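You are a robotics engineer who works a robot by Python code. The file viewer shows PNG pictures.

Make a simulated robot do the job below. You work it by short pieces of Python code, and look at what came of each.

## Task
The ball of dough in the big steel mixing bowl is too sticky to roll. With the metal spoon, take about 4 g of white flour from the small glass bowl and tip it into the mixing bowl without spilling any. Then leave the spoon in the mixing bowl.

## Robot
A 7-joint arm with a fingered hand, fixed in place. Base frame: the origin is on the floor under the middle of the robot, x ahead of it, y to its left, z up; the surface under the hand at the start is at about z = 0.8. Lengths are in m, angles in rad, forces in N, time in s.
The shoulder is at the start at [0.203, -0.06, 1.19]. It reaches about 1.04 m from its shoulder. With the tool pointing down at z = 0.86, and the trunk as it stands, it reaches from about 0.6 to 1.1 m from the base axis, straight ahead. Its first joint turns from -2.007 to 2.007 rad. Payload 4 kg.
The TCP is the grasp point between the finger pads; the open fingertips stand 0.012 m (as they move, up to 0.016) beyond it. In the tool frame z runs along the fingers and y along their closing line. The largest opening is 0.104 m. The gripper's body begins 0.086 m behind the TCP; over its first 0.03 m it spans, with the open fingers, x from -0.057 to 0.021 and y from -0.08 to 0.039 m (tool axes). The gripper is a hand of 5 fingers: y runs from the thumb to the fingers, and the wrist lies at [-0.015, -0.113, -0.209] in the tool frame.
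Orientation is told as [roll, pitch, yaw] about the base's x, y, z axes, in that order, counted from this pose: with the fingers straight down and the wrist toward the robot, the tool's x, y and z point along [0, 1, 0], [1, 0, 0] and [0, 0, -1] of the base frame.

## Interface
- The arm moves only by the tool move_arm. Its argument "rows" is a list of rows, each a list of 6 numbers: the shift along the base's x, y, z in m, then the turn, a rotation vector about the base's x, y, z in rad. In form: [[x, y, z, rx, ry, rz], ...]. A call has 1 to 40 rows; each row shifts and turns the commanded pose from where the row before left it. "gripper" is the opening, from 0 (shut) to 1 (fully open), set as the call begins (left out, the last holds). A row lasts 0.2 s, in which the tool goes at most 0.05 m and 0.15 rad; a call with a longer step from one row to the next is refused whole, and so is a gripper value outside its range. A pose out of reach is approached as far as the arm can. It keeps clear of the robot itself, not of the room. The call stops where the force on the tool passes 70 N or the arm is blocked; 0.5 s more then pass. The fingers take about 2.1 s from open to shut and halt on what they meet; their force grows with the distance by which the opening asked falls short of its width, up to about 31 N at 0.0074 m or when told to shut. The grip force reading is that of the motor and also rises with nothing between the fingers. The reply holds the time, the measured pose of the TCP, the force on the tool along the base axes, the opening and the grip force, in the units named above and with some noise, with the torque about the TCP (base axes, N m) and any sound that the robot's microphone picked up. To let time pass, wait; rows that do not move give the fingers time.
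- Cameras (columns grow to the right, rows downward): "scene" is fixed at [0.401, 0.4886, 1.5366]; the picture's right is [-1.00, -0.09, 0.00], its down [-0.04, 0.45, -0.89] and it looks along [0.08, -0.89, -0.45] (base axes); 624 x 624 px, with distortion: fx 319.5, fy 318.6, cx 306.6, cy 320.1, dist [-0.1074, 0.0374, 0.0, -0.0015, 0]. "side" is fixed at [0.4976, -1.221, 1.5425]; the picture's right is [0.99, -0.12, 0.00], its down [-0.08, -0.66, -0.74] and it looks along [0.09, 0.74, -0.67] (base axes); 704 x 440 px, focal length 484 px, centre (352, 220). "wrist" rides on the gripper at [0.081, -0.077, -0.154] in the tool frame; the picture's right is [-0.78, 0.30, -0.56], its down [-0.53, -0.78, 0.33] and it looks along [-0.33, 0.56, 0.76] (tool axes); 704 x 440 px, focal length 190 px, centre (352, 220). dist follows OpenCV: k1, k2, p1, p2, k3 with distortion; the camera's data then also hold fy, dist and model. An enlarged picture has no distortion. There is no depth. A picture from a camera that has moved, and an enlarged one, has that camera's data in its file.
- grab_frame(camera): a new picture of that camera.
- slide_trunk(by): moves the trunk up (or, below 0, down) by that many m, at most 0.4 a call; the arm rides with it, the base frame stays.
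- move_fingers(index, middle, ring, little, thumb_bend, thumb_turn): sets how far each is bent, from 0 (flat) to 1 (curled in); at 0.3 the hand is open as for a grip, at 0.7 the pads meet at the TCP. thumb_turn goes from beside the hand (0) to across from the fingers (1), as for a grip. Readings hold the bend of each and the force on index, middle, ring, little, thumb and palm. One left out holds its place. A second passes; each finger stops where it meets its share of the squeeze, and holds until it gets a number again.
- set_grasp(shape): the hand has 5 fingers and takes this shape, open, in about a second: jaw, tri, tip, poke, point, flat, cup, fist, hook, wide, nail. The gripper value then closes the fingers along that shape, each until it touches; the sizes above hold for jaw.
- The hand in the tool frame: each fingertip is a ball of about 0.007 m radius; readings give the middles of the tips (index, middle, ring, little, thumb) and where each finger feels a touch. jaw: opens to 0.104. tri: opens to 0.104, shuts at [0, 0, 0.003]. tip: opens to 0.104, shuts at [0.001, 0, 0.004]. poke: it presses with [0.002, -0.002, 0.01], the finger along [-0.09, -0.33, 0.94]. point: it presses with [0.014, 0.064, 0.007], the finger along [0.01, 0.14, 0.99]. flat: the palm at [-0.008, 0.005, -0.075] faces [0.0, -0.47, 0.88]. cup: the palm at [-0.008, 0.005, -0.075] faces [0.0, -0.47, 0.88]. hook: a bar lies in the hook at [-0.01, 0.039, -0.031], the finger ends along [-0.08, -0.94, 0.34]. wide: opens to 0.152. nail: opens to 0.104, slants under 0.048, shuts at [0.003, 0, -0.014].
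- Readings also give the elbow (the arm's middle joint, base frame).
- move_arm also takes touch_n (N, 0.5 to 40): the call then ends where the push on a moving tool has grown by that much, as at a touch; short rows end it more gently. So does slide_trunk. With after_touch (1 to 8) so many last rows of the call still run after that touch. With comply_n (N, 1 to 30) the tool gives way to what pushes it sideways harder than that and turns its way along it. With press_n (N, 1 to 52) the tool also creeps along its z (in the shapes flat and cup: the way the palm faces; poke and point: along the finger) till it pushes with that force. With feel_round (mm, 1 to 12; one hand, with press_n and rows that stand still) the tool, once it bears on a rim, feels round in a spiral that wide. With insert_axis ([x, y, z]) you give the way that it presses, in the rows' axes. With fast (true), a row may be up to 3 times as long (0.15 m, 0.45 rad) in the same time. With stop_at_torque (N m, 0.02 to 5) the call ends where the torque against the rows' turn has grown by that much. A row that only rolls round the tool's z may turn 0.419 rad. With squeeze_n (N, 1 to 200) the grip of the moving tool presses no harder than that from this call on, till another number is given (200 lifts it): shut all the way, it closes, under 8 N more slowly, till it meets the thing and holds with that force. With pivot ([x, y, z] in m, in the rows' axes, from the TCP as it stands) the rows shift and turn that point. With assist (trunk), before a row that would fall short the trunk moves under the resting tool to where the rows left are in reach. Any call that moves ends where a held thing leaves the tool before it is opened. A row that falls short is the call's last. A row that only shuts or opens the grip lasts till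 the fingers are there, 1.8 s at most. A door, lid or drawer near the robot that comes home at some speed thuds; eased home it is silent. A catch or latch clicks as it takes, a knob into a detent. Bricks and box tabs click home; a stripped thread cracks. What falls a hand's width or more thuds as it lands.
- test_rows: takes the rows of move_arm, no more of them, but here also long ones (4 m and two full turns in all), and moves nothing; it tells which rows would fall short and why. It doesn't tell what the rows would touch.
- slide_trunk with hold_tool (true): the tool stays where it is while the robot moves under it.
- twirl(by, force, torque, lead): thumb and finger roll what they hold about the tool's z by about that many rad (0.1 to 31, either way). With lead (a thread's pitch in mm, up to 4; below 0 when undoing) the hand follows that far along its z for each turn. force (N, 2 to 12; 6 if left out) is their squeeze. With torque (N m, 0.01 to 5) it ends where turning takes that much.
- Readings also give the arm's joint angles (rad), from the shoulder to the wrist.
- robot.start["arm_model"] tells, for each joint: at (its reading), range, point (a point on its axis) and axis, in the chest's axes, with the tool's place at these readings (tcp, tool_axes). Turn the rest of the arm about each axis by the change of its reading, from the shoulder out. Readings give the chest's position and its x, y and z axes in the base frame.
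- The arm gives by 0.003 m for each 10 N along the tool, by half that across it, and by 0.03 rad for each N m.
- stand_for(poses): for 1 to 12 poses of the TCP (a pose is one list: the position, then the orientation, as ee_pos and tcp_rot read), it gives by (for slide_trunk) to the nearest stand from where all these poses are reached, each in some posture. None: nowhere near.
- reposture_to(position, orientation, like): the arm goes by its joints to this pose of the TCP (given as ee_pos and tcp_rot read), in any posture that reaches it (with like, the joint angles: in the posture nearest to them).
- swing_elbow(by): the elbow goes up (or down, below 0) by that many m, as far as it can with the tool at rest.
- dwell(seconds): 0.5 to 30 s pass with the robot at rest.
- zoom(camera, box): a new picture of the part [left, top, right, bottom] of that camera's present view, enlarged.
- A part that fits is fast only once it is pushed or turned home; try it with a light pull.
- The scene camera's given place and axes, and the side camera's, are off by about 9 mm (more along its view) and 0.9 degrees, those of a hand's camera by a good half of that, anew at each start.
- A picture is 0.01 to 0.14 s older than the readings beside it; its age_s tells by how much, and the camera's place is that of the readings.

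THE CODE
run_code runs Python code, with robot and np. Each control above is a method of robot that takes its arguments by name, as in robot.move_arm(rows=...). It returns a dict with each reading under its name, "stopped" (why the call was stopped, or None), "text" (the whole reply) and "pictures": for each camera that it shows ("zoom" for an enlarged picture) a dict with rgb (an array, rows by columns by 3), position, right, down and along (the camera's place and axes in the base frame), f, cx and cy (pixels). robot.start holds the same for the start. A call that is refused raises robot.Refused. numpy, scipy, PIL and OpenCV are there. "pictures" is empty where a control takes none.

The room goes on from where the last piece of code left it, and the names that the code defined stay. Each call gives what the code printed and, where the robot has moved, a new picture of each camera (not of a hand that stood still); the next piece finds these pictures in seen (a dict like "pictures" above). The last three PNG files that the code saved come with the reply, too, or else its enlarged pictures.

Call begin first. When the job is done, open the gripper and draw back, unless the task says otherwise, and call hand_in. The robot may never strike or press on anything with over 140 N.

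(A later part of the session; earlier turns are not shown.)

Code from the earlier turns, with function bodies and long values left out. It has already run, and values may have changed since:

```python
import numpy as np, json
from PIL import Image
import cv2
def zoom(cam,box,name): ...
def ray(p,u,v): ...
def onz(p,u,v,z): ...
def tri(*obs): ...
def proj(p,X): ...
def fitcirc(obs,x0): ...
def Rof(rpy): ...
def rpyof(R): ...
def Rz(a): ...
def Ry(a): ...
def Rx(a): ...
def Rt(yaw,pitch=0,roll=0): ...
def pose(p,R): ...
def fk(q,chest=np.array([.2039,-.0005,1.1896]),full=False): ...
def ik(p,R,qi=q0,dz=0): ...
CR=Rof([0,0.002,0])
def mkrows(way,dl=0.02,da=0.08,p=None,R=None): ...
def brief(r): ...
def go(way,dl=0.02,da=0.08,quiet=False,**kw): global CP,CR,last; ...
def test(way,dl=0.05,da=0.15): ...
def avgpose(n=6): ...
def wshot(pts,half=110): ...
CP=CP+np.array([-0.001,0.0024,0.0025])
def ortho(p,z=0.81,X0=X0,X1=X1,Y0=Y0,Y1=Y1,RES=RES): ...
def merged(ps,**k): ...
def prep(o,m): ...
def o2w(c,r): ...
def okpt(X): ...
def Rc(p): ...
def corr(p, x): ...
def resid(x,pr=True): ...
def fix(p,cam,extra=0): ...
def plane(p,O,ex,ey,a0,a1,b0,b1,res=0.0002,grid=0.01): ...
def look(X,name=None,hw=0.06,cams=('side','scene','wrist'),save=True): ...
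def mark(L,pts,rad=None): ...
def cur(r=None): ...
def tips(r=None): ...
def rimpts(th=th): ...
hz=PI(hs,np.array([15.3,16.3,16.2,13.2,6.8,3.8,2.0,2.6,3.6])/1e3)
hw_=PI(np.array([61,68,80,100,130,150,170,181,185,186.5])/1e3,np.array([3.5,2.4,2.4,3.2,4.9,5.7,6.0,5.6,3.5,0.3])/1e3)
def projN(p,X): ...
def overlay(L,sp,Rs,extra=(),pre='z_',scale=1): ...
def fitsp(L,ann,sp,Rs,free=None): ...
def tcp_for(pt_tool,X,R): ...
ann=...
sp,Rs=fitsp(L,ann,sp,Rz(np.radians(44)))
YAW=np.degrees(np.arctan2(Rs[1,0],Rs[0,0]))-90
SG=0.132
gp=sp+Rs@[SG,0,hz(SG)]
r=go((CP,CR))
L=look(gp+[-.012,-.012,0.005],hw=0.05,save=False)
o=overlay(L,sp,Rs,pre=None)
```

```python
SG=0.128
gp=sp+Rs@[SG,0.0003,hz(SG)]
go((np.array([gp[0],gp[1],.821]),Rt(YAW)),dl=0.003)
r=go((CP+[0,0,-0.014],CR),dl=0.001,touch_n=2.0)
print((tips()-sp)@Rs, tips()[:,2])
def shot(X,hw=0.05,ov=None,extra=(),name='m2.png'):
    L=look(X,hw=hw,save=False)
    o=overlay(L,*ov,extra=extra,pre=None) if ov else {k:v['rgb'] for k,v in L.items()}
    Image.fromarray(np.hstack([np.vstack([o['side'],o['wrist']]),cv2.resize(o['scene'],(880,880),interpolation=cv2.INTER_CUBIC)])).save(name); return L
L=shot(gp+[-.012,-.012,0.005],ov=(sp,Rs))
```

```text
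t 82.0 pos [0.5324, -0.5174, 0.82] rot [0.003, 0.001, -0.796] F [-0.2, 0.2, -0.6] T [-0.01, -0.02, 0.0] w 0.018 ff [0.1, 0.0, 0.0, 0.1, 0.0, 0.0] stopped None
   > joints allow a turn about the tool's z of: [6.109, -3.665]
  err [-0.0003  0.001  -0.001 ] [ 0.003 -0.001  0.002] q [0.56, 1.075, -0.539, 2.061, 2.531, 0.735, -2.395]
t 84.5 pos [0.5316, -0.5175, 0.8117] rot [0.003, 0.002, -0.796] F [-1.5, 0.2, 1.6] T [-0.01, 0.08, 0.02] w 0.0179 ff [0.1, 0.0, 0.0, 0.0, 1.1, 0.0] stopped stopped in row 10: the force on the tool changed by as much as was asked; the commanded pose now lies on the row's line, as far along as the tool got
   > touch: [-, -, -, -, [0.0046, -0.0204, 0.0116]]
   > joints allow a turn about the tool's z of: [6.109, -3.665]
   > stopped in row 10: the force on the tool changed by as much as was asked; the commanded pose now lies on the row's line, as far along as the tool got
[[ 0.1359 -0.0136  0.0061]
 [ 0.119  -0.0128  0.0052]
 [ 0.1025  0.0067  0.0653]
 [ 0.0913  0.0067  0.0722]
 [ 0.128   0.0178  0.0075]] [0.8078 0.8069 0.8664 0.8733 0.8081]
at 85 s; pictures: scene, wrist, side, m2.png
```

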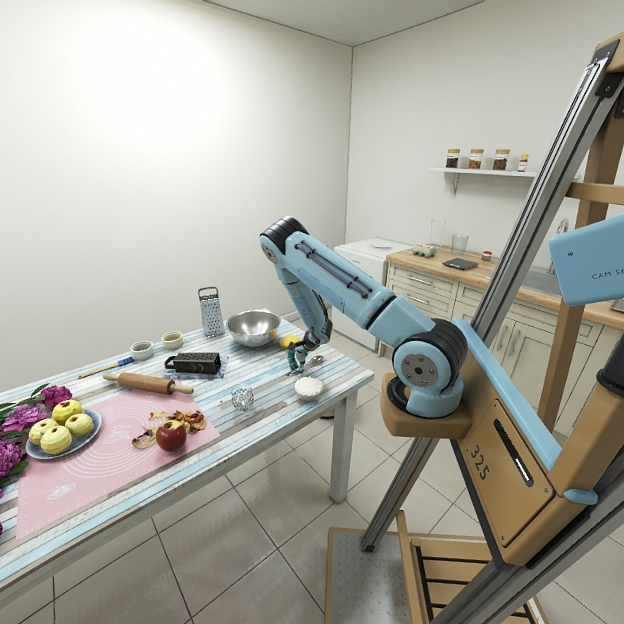

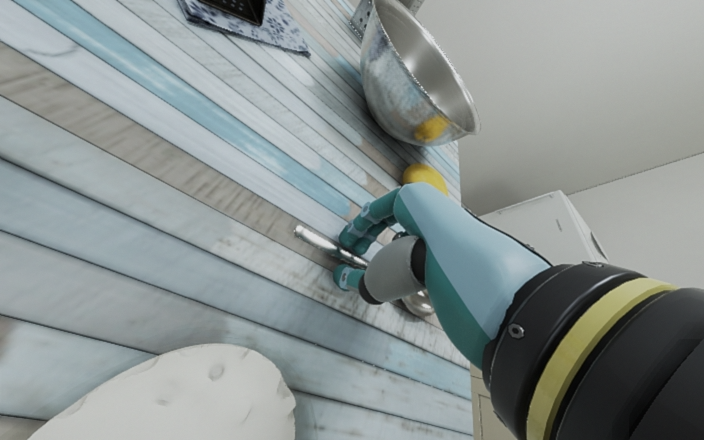

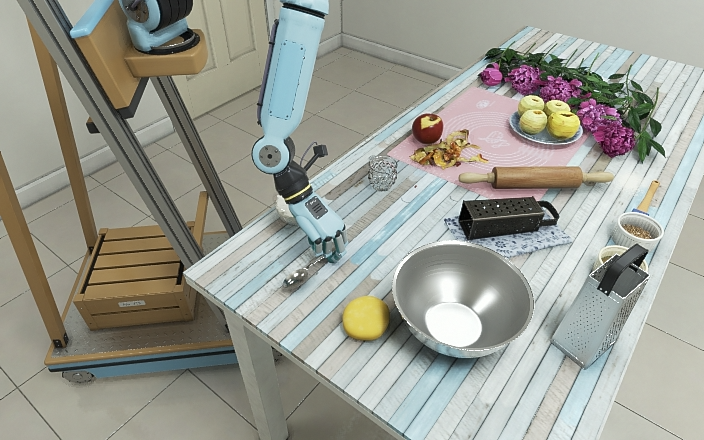

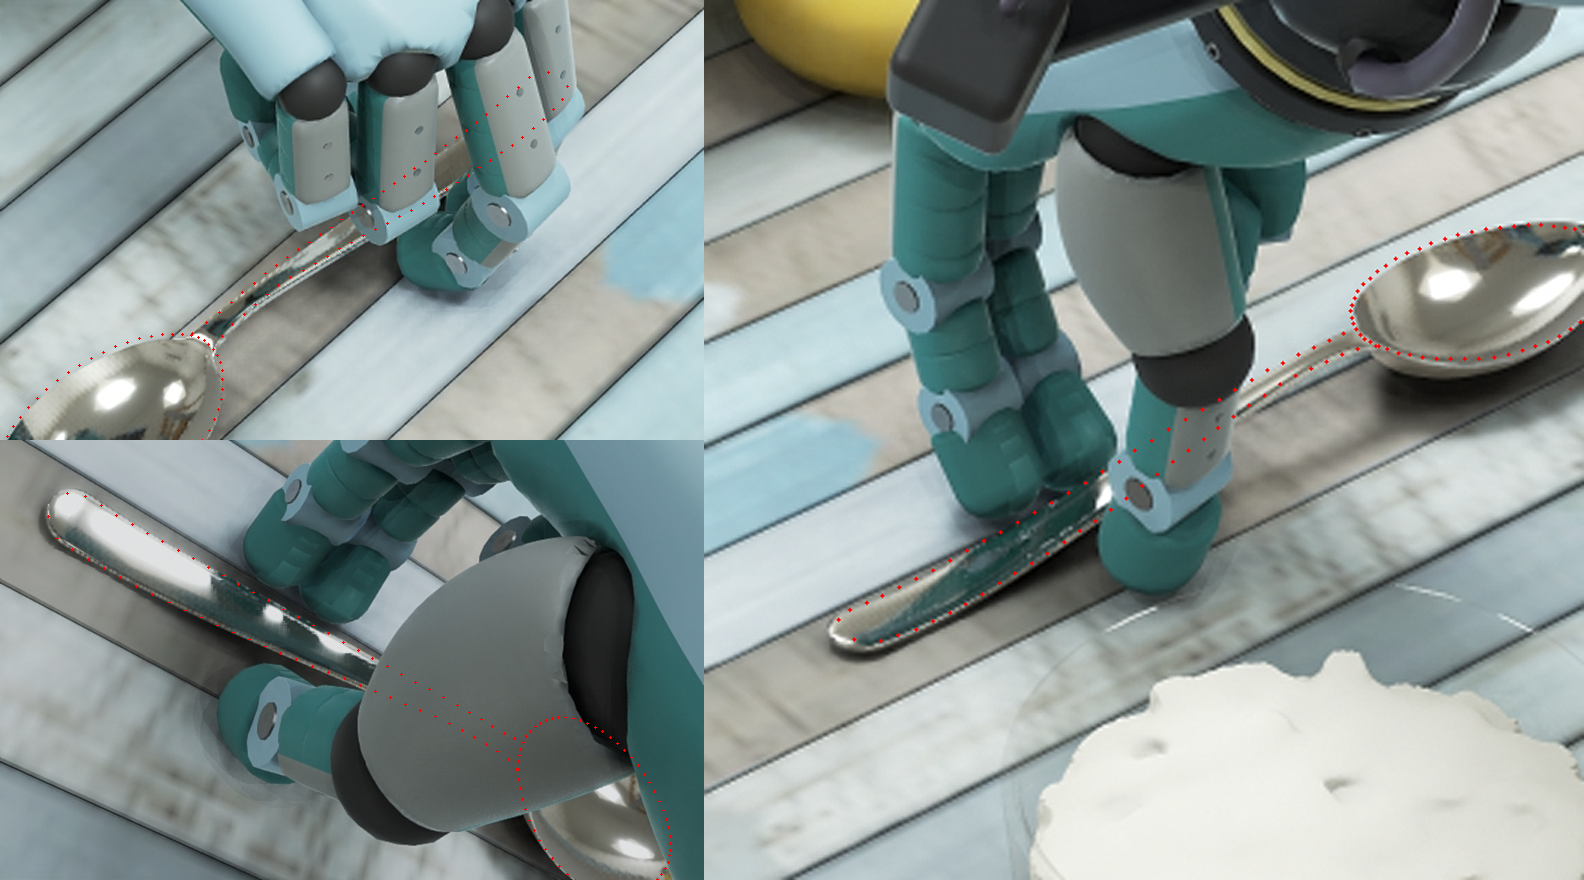

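```python
CR=Rt(YAW)
go((CP+[0,0,0.0005]+CR@[0,0.0012,0],CR),dl=0.001)
r=robot.move_arm(rows=[[0]*6]*10,gripper=0,squeeze_n=7);last=r;print(r['text'])
L=shot(gp+[-.03,-.03,0.005],hw=0.065,ov=(sp,Rs))
```

```text
t 85.3 pos [0.5341, -0.5193, 0.8136] rot [0.003, 0.002, -0.796] F [0.0, 0.4, -0.3] T [0.01, 0.0, -0.04] w 0.0178 ff [0.0, 0.0, 0.0, 0.1, 0.0, 0.0] stopped None
   > joints allow a turn about the tool's z of: [6.109, -3.665]
  err [ 0.0017 -0.0009  0.0014] [ 0.004 -0.001  0.002] q [0.56, 1.094, -0.539, 2.049, 2.538, 0.742, -2.393]
time: 88.0
ee_pos: [0.5332, -0.5198, 0.8142]
tcp_rot: [0.003, 0.001, -0.796]
contact_force: [0.1, 0.3, 2.1]
mean force: [0.09, -0.09, 1.87]
wrist_torque: [-0.01, -0.02, 0.01]
grip_width: 0.0047
grasp_force: 4.9
shape: tri
bend: [0.68, 0.69, 1.0, 1.0, 0.68, 1.0]
finger forces: [2.7, 2.3, 0.1, 0.0, 4.4, 0.1]
fingertips: [[0.0079, 0.0083, 0.0044], [-0.0073, 0.0087, 0.0044], [-0.0252, -0.0052, -0.0621], [-0.0358, -0.0069, -0.0682], [0.0001, -0.0099, 0.0035]]
touch: [[0.0082, 0.0038, 0.0074], [-0.0077, 0.0044, 0.0054], -, -, [-0.0005, -0.0053, 0.0059]]
joint angles: [0.56, 1.093, -0.539, 2.051, 2.536, 0.742, -2.393]
elbow: [0.5222, -0.2833, 1.3574]
joints allow a turn about the tool's z of: [6.109, -3.665]
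trunk travel left (down, up): [-0.726, 0.184]
chest position: [0.2046, -0.002, 1.1907]
chest axes: [[1.0, 0.0, -0.0008], [0.0, 1.0, 0.0009], [0.0008, -0.0009, 1.0]]
at 88 s; pictures: scene, wrist, side, m2.png
```

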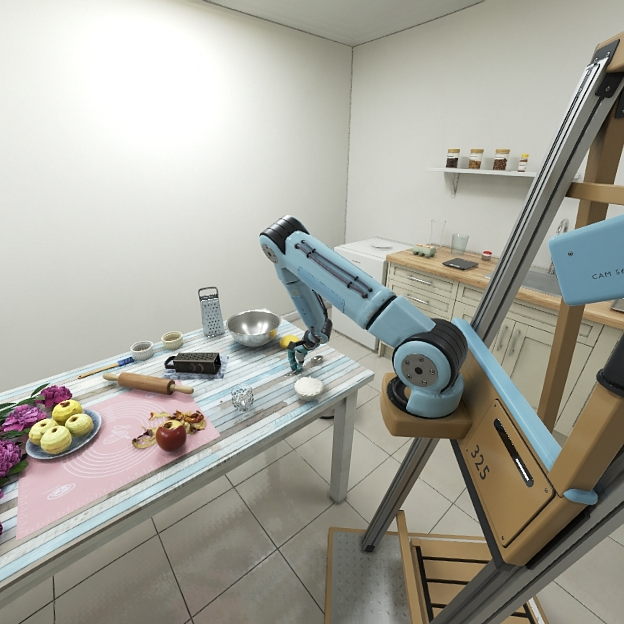

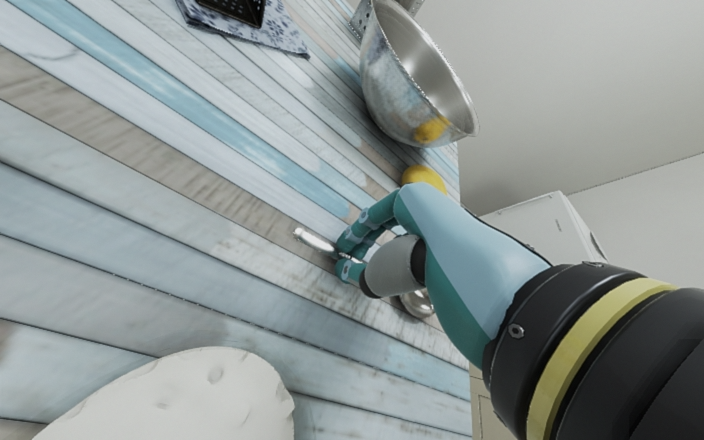

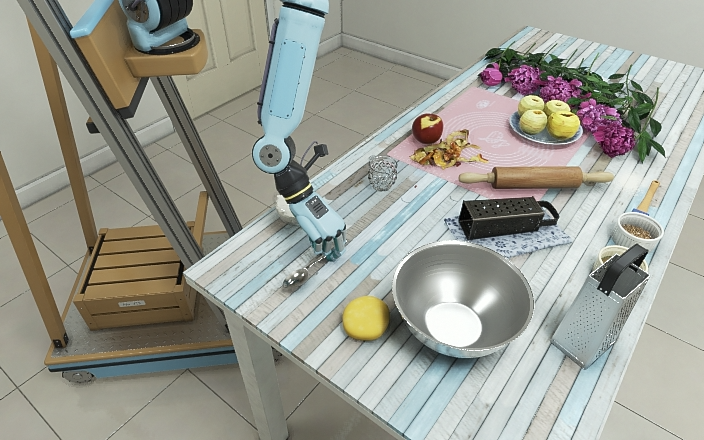

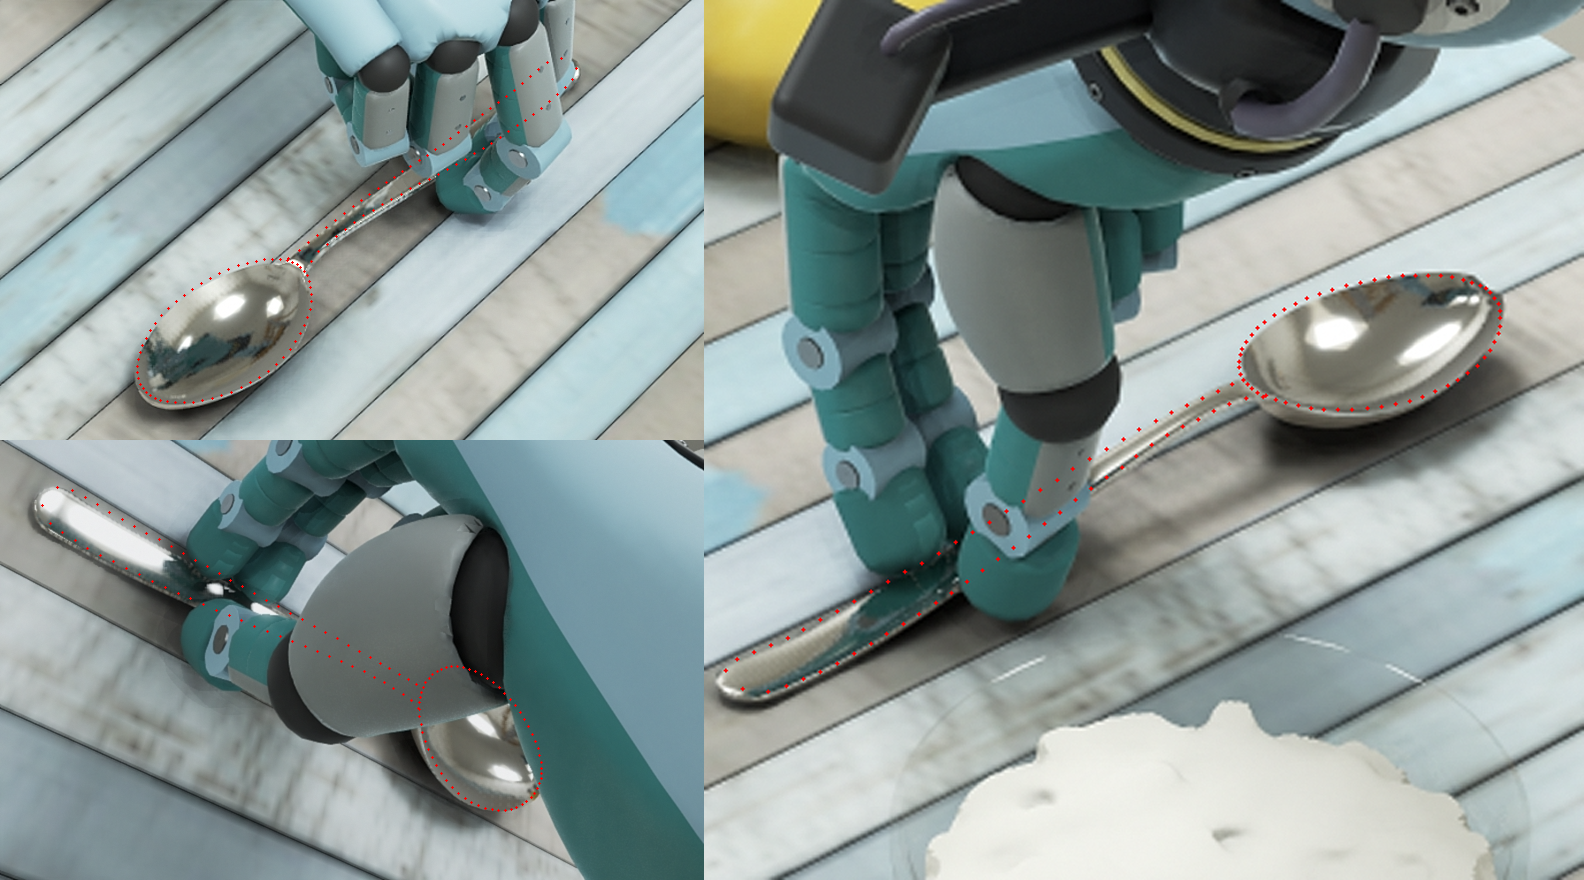

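```python
r=robot.move_arm(rows=[[0]*6]*4,gripper=0.15);last=r;brief(r)
r=go((CP+[0,0,-0.0016],CR),dl=0.0008)
print(r['fingertips'])
r=go((CP,CR))
r=robot.move_arm(rows=[[0]*6]*10,gripper=0,squeeze_n=7);last=r;print(r['text'])
```

```text
t 89.8 pos [0.5325, -0.5195, 0.8121] rot [0.003, 0.002, -0.796] F [0.09, -0.28, 0.73] T [0.01, 0.01, 0.03] w 0.0147 ff [0.0, 0.0, 0.1, 0.0, 0.0, 0.0] stopped None
   > joints allow a turn about the tool's z of: [6.109, -3.665]
t 90.3 pos [0.5341, -0.5193, 0.8124] rot [0.003, 0.001, -0.796] F [-0.6, 0.0, 4.3] T [0.01, 0.01, 0.01] w 0.0148 ff [1.9, 0.0, 0.0, 0.1, 2.7, 0.1] stopped None
   > touch: [[0.0081, 0.0161, 0.0129], -, -, -, [0.0045, -0.0188, 0.012]]
   > joints allow a turn about the tool's z of: [6.109, -3.665]
  err [ 0.0017 -0.0009  0.0018] [ 0.003 -0.001  0.002] q [0.56, 1.096, -0.541, 2.049, 2.539, 0.745, -2.393]
[[0.0075, 0.0139, 0.0039], [-0.008, 0.0141, 0.0045], [-0.0247, -0.007, -0.0552], [-0.0358, -0.0085, -0.0623], [-0.0002, -0.0158, 0.0026]]
t 90.8 pos [0.5343, -0.5193, 0.8123] rot [0.003, 0.001, -0.797] F [-0.61, -0.05, 5.16] T [0.09, 0.07, 0.01] w 0.0152 ff [0.8, 0.0, 0.0, 0.0, 4.2, 0.0] stopped None
   > touch: [[0.0058, 0.0157, 0.0116], -, -, -, [0.0044, -0.0192, 0.0117]]
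   > joints allow a turn about the tool's z of: [6.109, -3.665]
  err [ 0.0019 -0.0009  0.0017] [ 0.003 -0.001  0.001] q [0.56, 1.096, -0.541, 2.047, 2.538, 0.742, -2.391]
time: 93.0
ee_pos: [0.534, -0.5193, 0.8121]
tcp_rot: [0.003, 0.003, -0.797]
contact_force: [-1.9, 1.1, 6.3]
mean force: [-1.16, 1.38, 6.24]
wrist_torque: [0.11, 0.06, 0.01]
grip_width: 0.0017
grasp_force: 7.2
shape: tri
bend: [0.7, 0.7, 1.0, 1.0, 0.69, 1.0]
finger forces: [3.6, 3.0, 0.0, 0.0, 11.6, 0.0]
fingertips: [[0.0087, 0.0066, 0.0035], [-0.0093, 0.0075, 0.0037], [-0.0256, -0.006, -0.0647], [-0.0359, -0.006, -0.0694], [0.0002, -0.0136, 0.0039]]
touch: [[0.009, 0.0015, 0.0058], [-0.0092, 0.0026, 0.0042], -, -, [0.0012, -0.0108, 0.0083]]
joint angles: [0.56, 1.094, -0.539, 2.049, 2.536, 0.74, -2.389]
elbow: [0.528, -0.2863, 1.3533]
joints allow a turn about the tool's z of: [6.109, -3.665]
trunk travel left (down, up): [-0.726, 0.184]
chest position: [0.2045, -0.0018, 1.1908]
chest axes: [[1.0, 0.0, -0.0007], [0.0, 1.0, 0.0007], [0.0007, -0.0007, 1.0]]
at 93 s; pictures: scene, wrist, side
```

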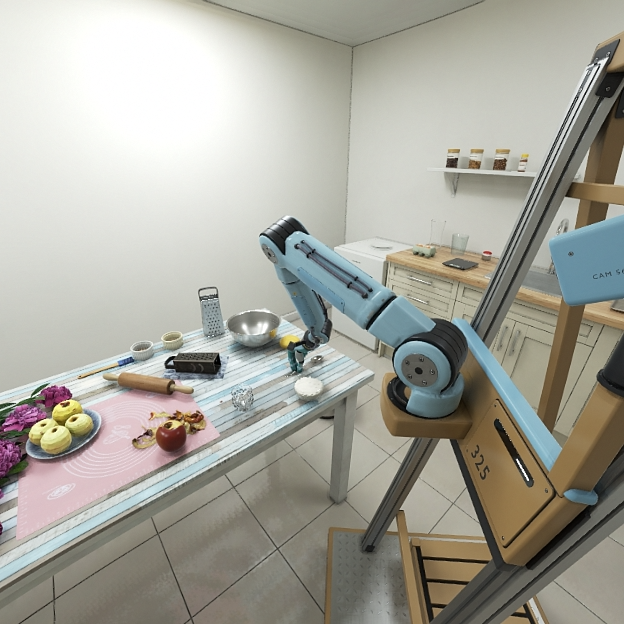

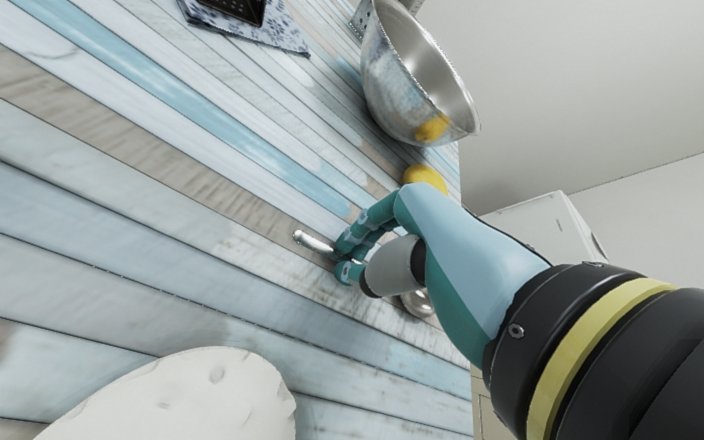

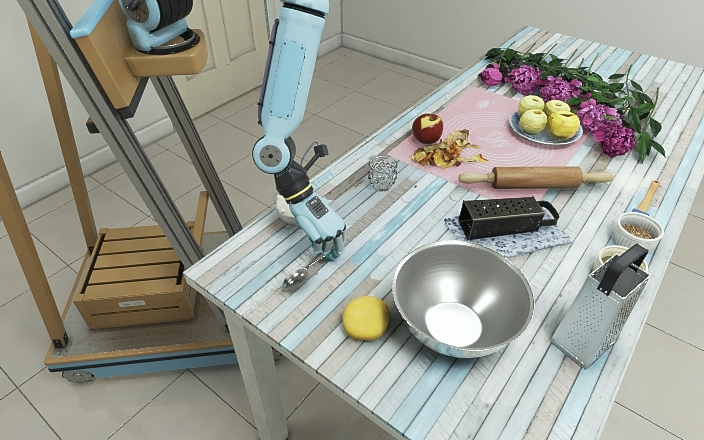

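```python
r=go((CP+[0,0,0.004],CR),dl=0.0007); print(r['fingertips'],r['grasp_force'])
r=go((CP+[0,0,0.013],CR),dl=0.002); print(r['fingertips'],r['grasp_force'])
r=robot.dwell(seconds=2);last=r;print(r['text'])
L=shot(gp+[-.03,-.03,0.02],hw=0.065,ov=(sp+[0,0,r['ee_pos'][2]-.8121],Rs))
```

```text
t 94.7 pos [0.5343, -0.5194, 0.8169] rot [0.003, 0.0, -0.795] F [0.3, 0.3, 3.8] T [0.03, -0.02, 0.01] w 0.0023 ff [0.0, 2.1, 0.1, 0.1, 4.7, 0.0] stopped None
   > touch: [-, [-0.0089, 0.002, 0.0073], -, -, [0.0002, -0.0052, 0.0071]]
   > joints allow a turn about the tool's z of: [6.109, -3.665]
  err [ 0.0019 -0.001   0.0023] [ 0.002 -0.002  0.003] q [0.559, 1.087, -0.543, 2.053, 2.532, 0.742, -2.388]
[[0.008, 0.004, 0.003], [-0.0086, 0.0065, 0.0041], [-0.0251, -0.0058, -0.0644], [-0.0371, -0.0057, -0.0701], [0.0002, -0.0059, 0.0016]] 5.1
t 96.3 pos [0.5328, -0.5199, 0.8234] rot [0.003, 0.002, -0.795] F [-0.2, -0.1, -0.9] T [-0.02, 0.01, -0.01] w 0.0005 ff [0.1, 0.0, 0.1, 0.1, 0.0, 0.0] stopped stopped in row 6: the held thing left the tool; the commanded pose is now the measured one
   > joints allow a turn about the tool's z of: [6.109, -3.665]
   > stopped in row 6: the held thing left the tool; the commanded pose is now the measured one
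[[0.008, 0.004, 0.003], [-0.0077, 0.0044, 0.0037], [-0.0263, -0.0043, -0.0646], [-0.0371, -0.0057, -0.0701], [0.0001, -0.0052, 0.0018]] 7.1
time: 98.3
ee_pos: [0.5329, -0.5198, 0.8233]
tcp_rot: [0.003, 0.002, -0.795]
contact_force: [-0.6, 0.2, 0.9]
mean force: [0.06, 0.07, 0.12]
wrist_torque: [0.0, 0.01, 0.0]
grip_width: 0.0005
grasp_force: 6.7
shape: tri
bend: [0.71, 0.71, 1.0, 1.0, 0.72, 1.0]
finger forces: [0.0, 0.0, 0.1, 0.0, 0.0, 0.0]
fingertips: [[0.008, 0.004, 0.003], [-0.0077, 0.0044, 0.0037], [-0.0263, -0.0043, -0.0646], [-0.0371, -0.0057, -0.0701], [0.0001, -0.0052, 0.0018]]
joint angles: [0.555, 1.072, -0.55, 2.061, 2.519, 0.735, -2.381]
elbow: [0.5249, -0.2843, 1.3656]
trunk travel left (down, up): [-0.726, 0.184]
chest position: [0.2047, -0.0021, 1.1907]
chest axes: [[1.0, 0.0, -0.0008], [0.0, 1.0, 0.001], [0.0008, -0.001, 1.0]]
at 98 s; pictures: scene, wrist, side, m2.png
```

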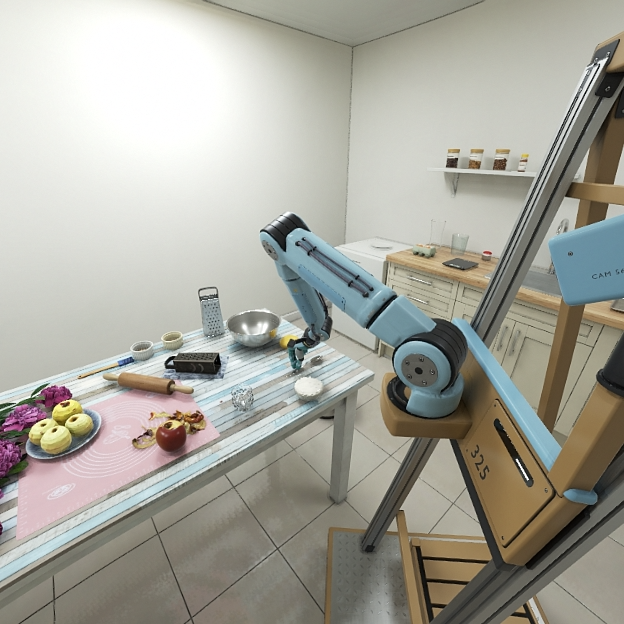

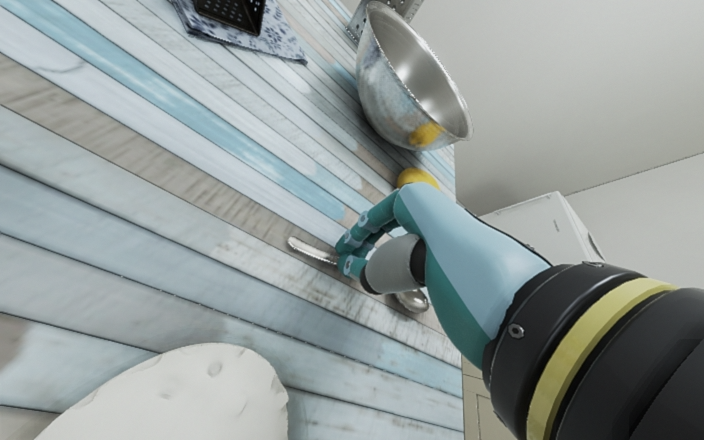

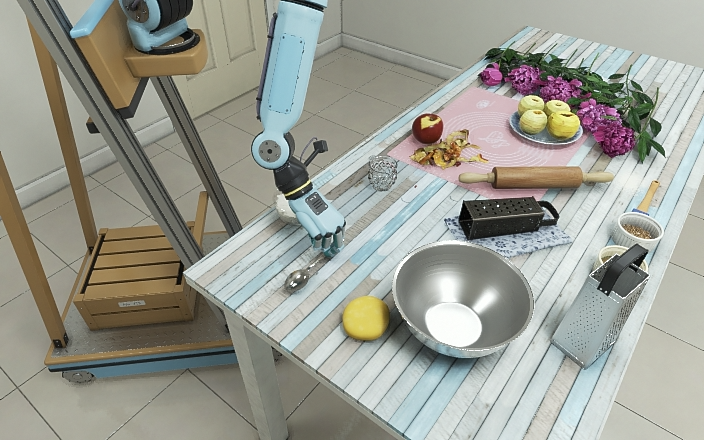

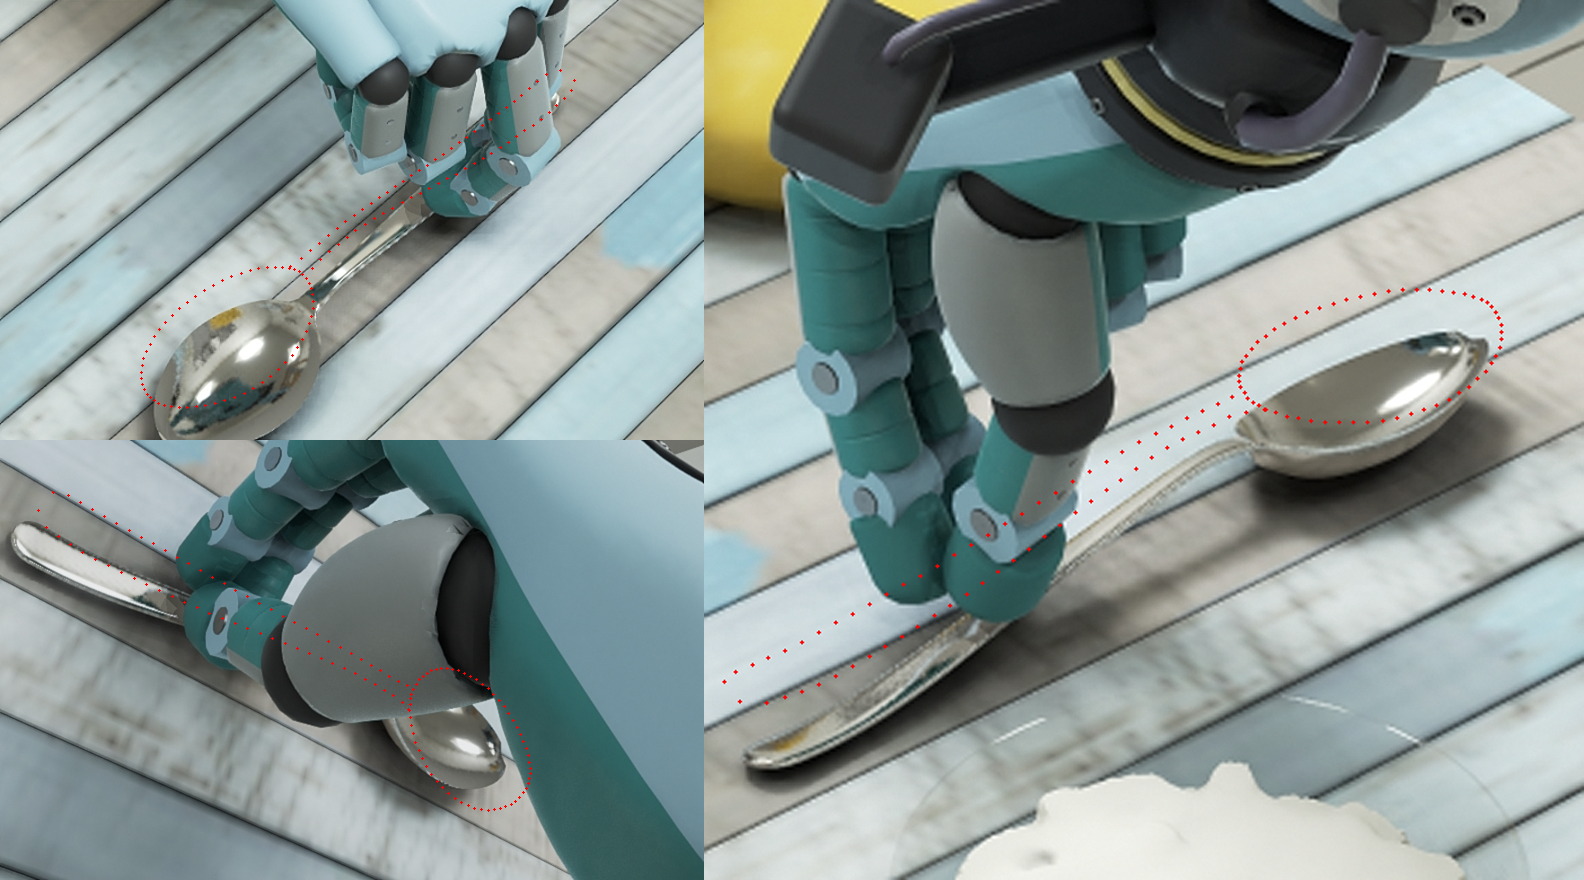

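```python
CR=Rt(YAW)
go((CP+[0,0,0.02],CR),dl=0.004,quiet=True)
go((np.array([.52,-.60,.95]),Rt(YAW)),dl=0.02,gripper=0.16)
robot.dwell(seconds=1)
L=look([.51,-.55,.81],hw=0.085)
```

```text
t 101.6 pos [0.522, -0.5987, 0.9497] rot [0.003, 0.002, -0.795] F [-0.3, -0.6, 0.5] T [-0.02, -0.01, -0.02] w 0.0149 ff [0.1, 0.0, 0.0, 0.0, 0.0, 0.1] stopped None
   > joints allow a turn about the tool's z of: [6.109, -3.491]
  err [ 0.002   0.0013 -0.0003] [ 0.004 -0.001  0.003] q [0.733, 0.808, -0.503, 1.939, 2.009, 0.517, -2.077]
at 103 s; pictures: scene, wrist, side, z_side.png, z_scene.png, z_wrist.png
```

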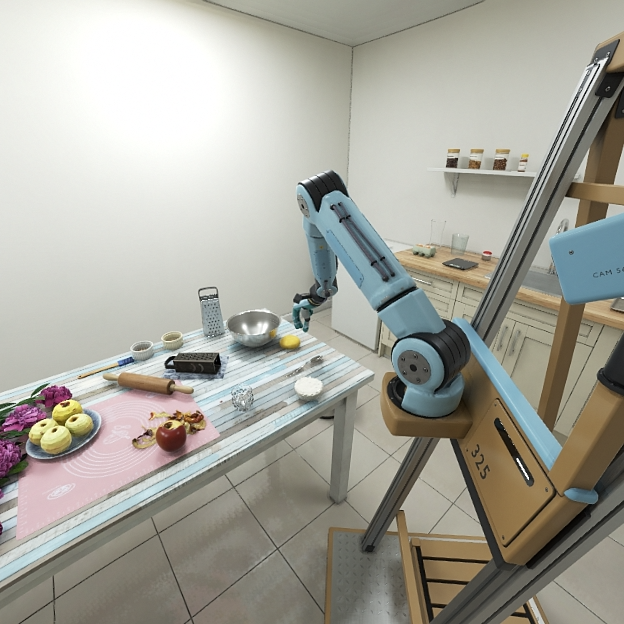

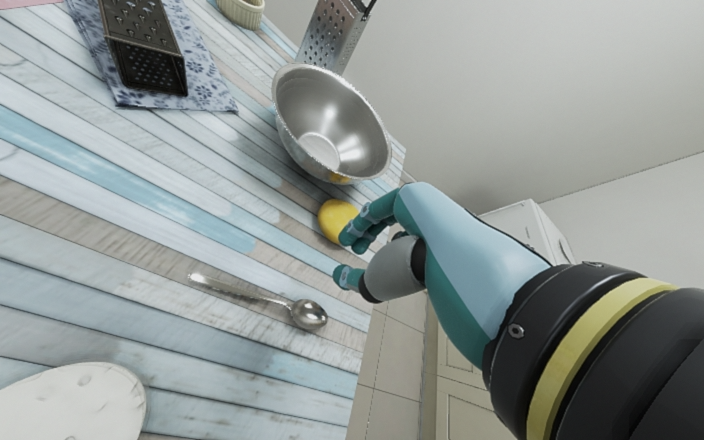

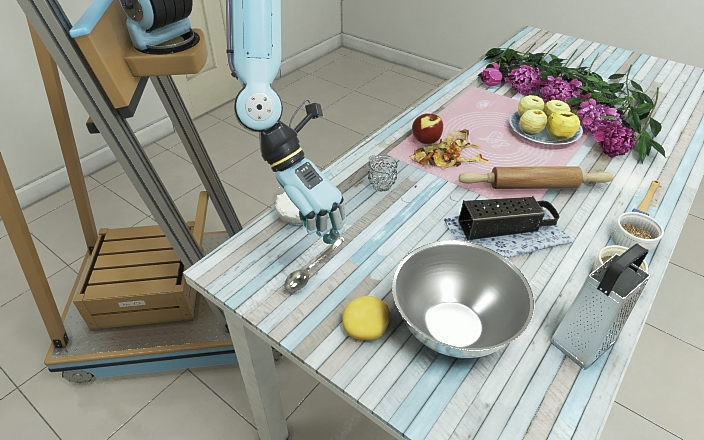

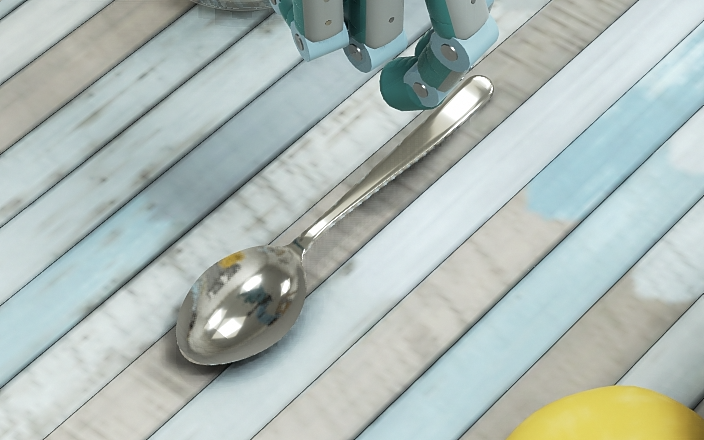

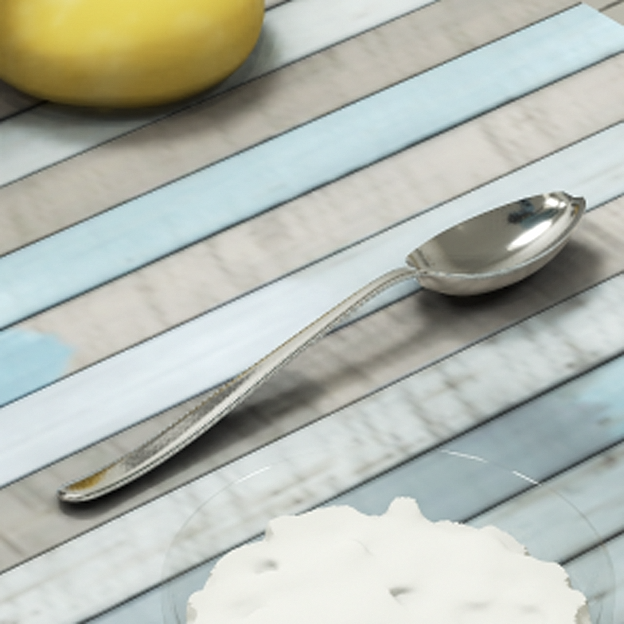

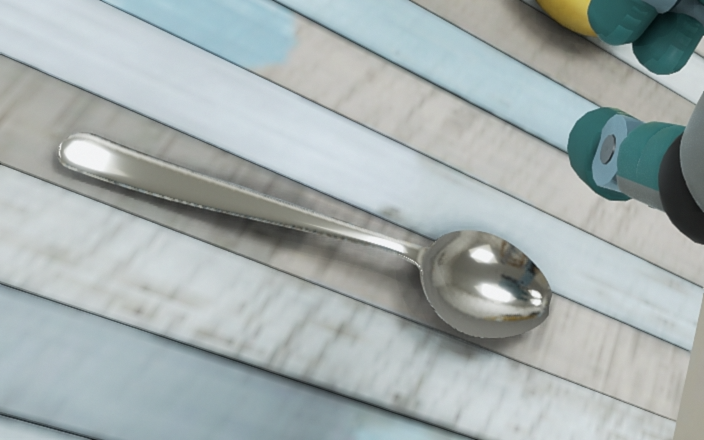

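```python
ann={'side':dict(tip=(185,355),neck=(295,246),end=(488,79),rim=[(179,318),(195,283),(230,254),(265,246),(305,285),(288,330),(255,355),(215,364)],han=[(400,143),(450,96),(400,174),(460,127)]),
'scene':dict(tip=(579,201),neck=(412,268),end=(59,496),rim=[(425,243),(470,218),(520,199),(555,192),(562,238),(520,264),(470,278),(440,276)],han=[(250,368),(150,429),(250,393),(150,463)]),
'wrist':dict(tip=(549,303),neck=(421,256),end=(59,148),rim=[(440,238),(470,231),(510,245),(540,275),(520,332),(475,336),(435,305)],han=[(200,173),(300,206),(180,202),(290,229)])}
sp,Rs=fitsp(L,ann,sp,Rs)
YAW=np.degrees(np.arctan2(Rs[1,0],Rs[0,0]))-90
Rp=Rt(YAW,0,-8); tcon=np.array([0.0029,-0.0185,0.0117])
tp=sp+Rs@[.168,0.001,hz(.168)]
go((tcp_for(tcon,[tp[0],tp[1],0.87],Rp),Rp),dl=0.02,quiet=True)
go((tcp_for(tcon,[tp[0],tp[1],0.811],Rp),Rp),dl=0.008)
r=go((CP+[0,0,-0.012],CR),dl=0.001,touch_n=2.0)
L=shot(sp+Rs@[.1,0,.01],hw=0.08,ov=(sp,Rs))
```

```text
rms mm 0.85 origin [ 0.443  -0.6105  0.8009] yaw,pitch,roll [47.2998 -0.391  14.441 ]
t 106.7 pos [0.5664, -0.498, 0.8244] rot [0.004, -0.139, -0.744] F [0.5, -0.6, 0.5] T [-0.02, 0.02, 0.0] w 0.0149 ff [0.0, 0.0, 0.1, 0.1, 0.1, 0.0] stopped None
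   > joints allow a turn about the tool's z of: [0.175, -3.84]
  err [-0.0005  0.0022 -0.0008] [ 0.003 -0.002  0.002] q [0.482, 1.101, -0.541, 2.114, 2.709, 0.904, -2.51]
t 109.1 pos [0.5678, -0.4984, 0.8175] rot [0.004, -0.139, -0.744] F [0.3, 0.6, 0.3] T [0.02, -0.01, 0.03] w 0.0158 ff [0.0, 0.0, 0.0, 0.0, 0.7, 0.1] stopped stopped in row 10: the force on the tool changed by as much as was asked; the commanded pose now lies on the row's line, as far along as the tool got
   > touch: [-, -, -, -, [0.0038, -0.0182, 0.0125]]
   > joints allow a turn about the tool's z of: [0.175, -3.84]
   > stopped in row 10: the force on the tool changed by as much as was asked; the commanded pose now lies on the row's line, as far along as the tool got
at 109 s; pictures: scene, wrist, side, m2.png
```

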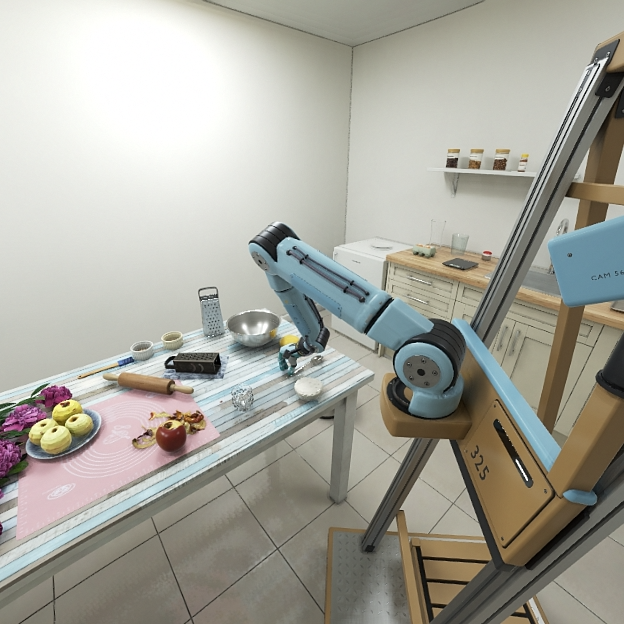

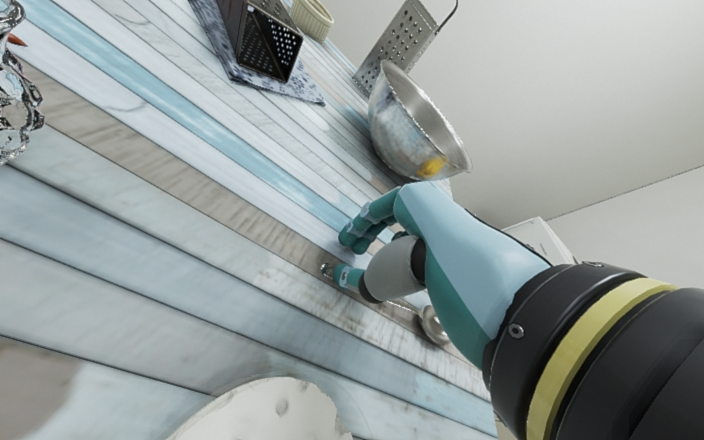

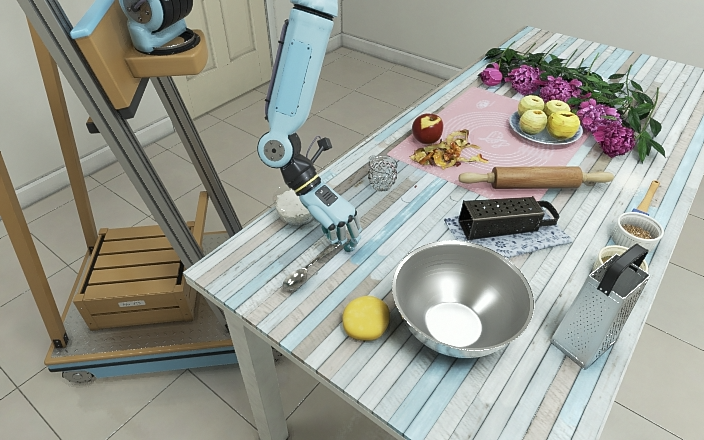

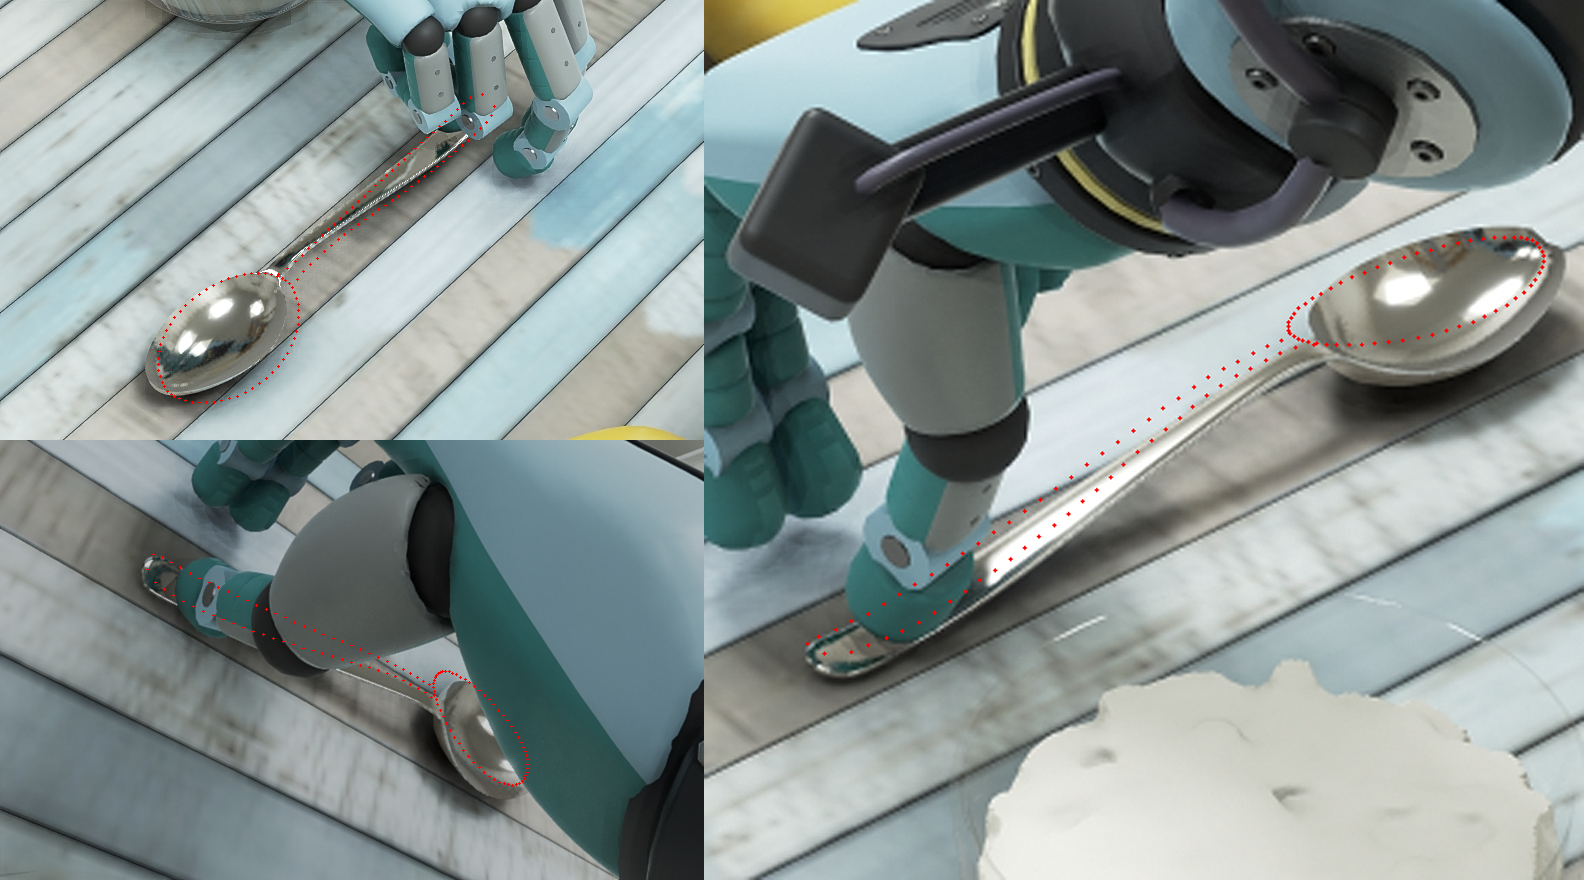

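```python
go((CP+[0,0,0.006],CR),dl=0.001,quiet=True)
go((CP+[0,0,0.06],Rt(YAW)),dl=0.012,da=0.04,quiet=True)
go((np.array([.52,-.60,.95]),Rt(YAW)),dl=0.02)
robot.dwell(seconds=1)
L=look([.51,-.55,.81],hw=0.085)
```

```text
t 114.4 pos [0.5192, -0.6008, 0.9489] rot [0.0, 0.005, -0.746] F [0.6, 0.0, -0.2] T [-0.01, 0.0, 0.02] w 0.0165 ff [0.1, 0.0, 0.0, 0.1, 0.0, 0.0] stopped None
   > joints allow a turn about the tool's z of: [6.283, -3.316]
  err [-0.0008 -0.0008 -0.0011] [ 0.003  0.004 -0.001] q [0.766, 0.799, -0.478, 1.927, 1.946, 0.527, -2.082]
at 115 s; pictures: scene, wrist, side, z_side.png, z_scene.png, z_wrist.png
```

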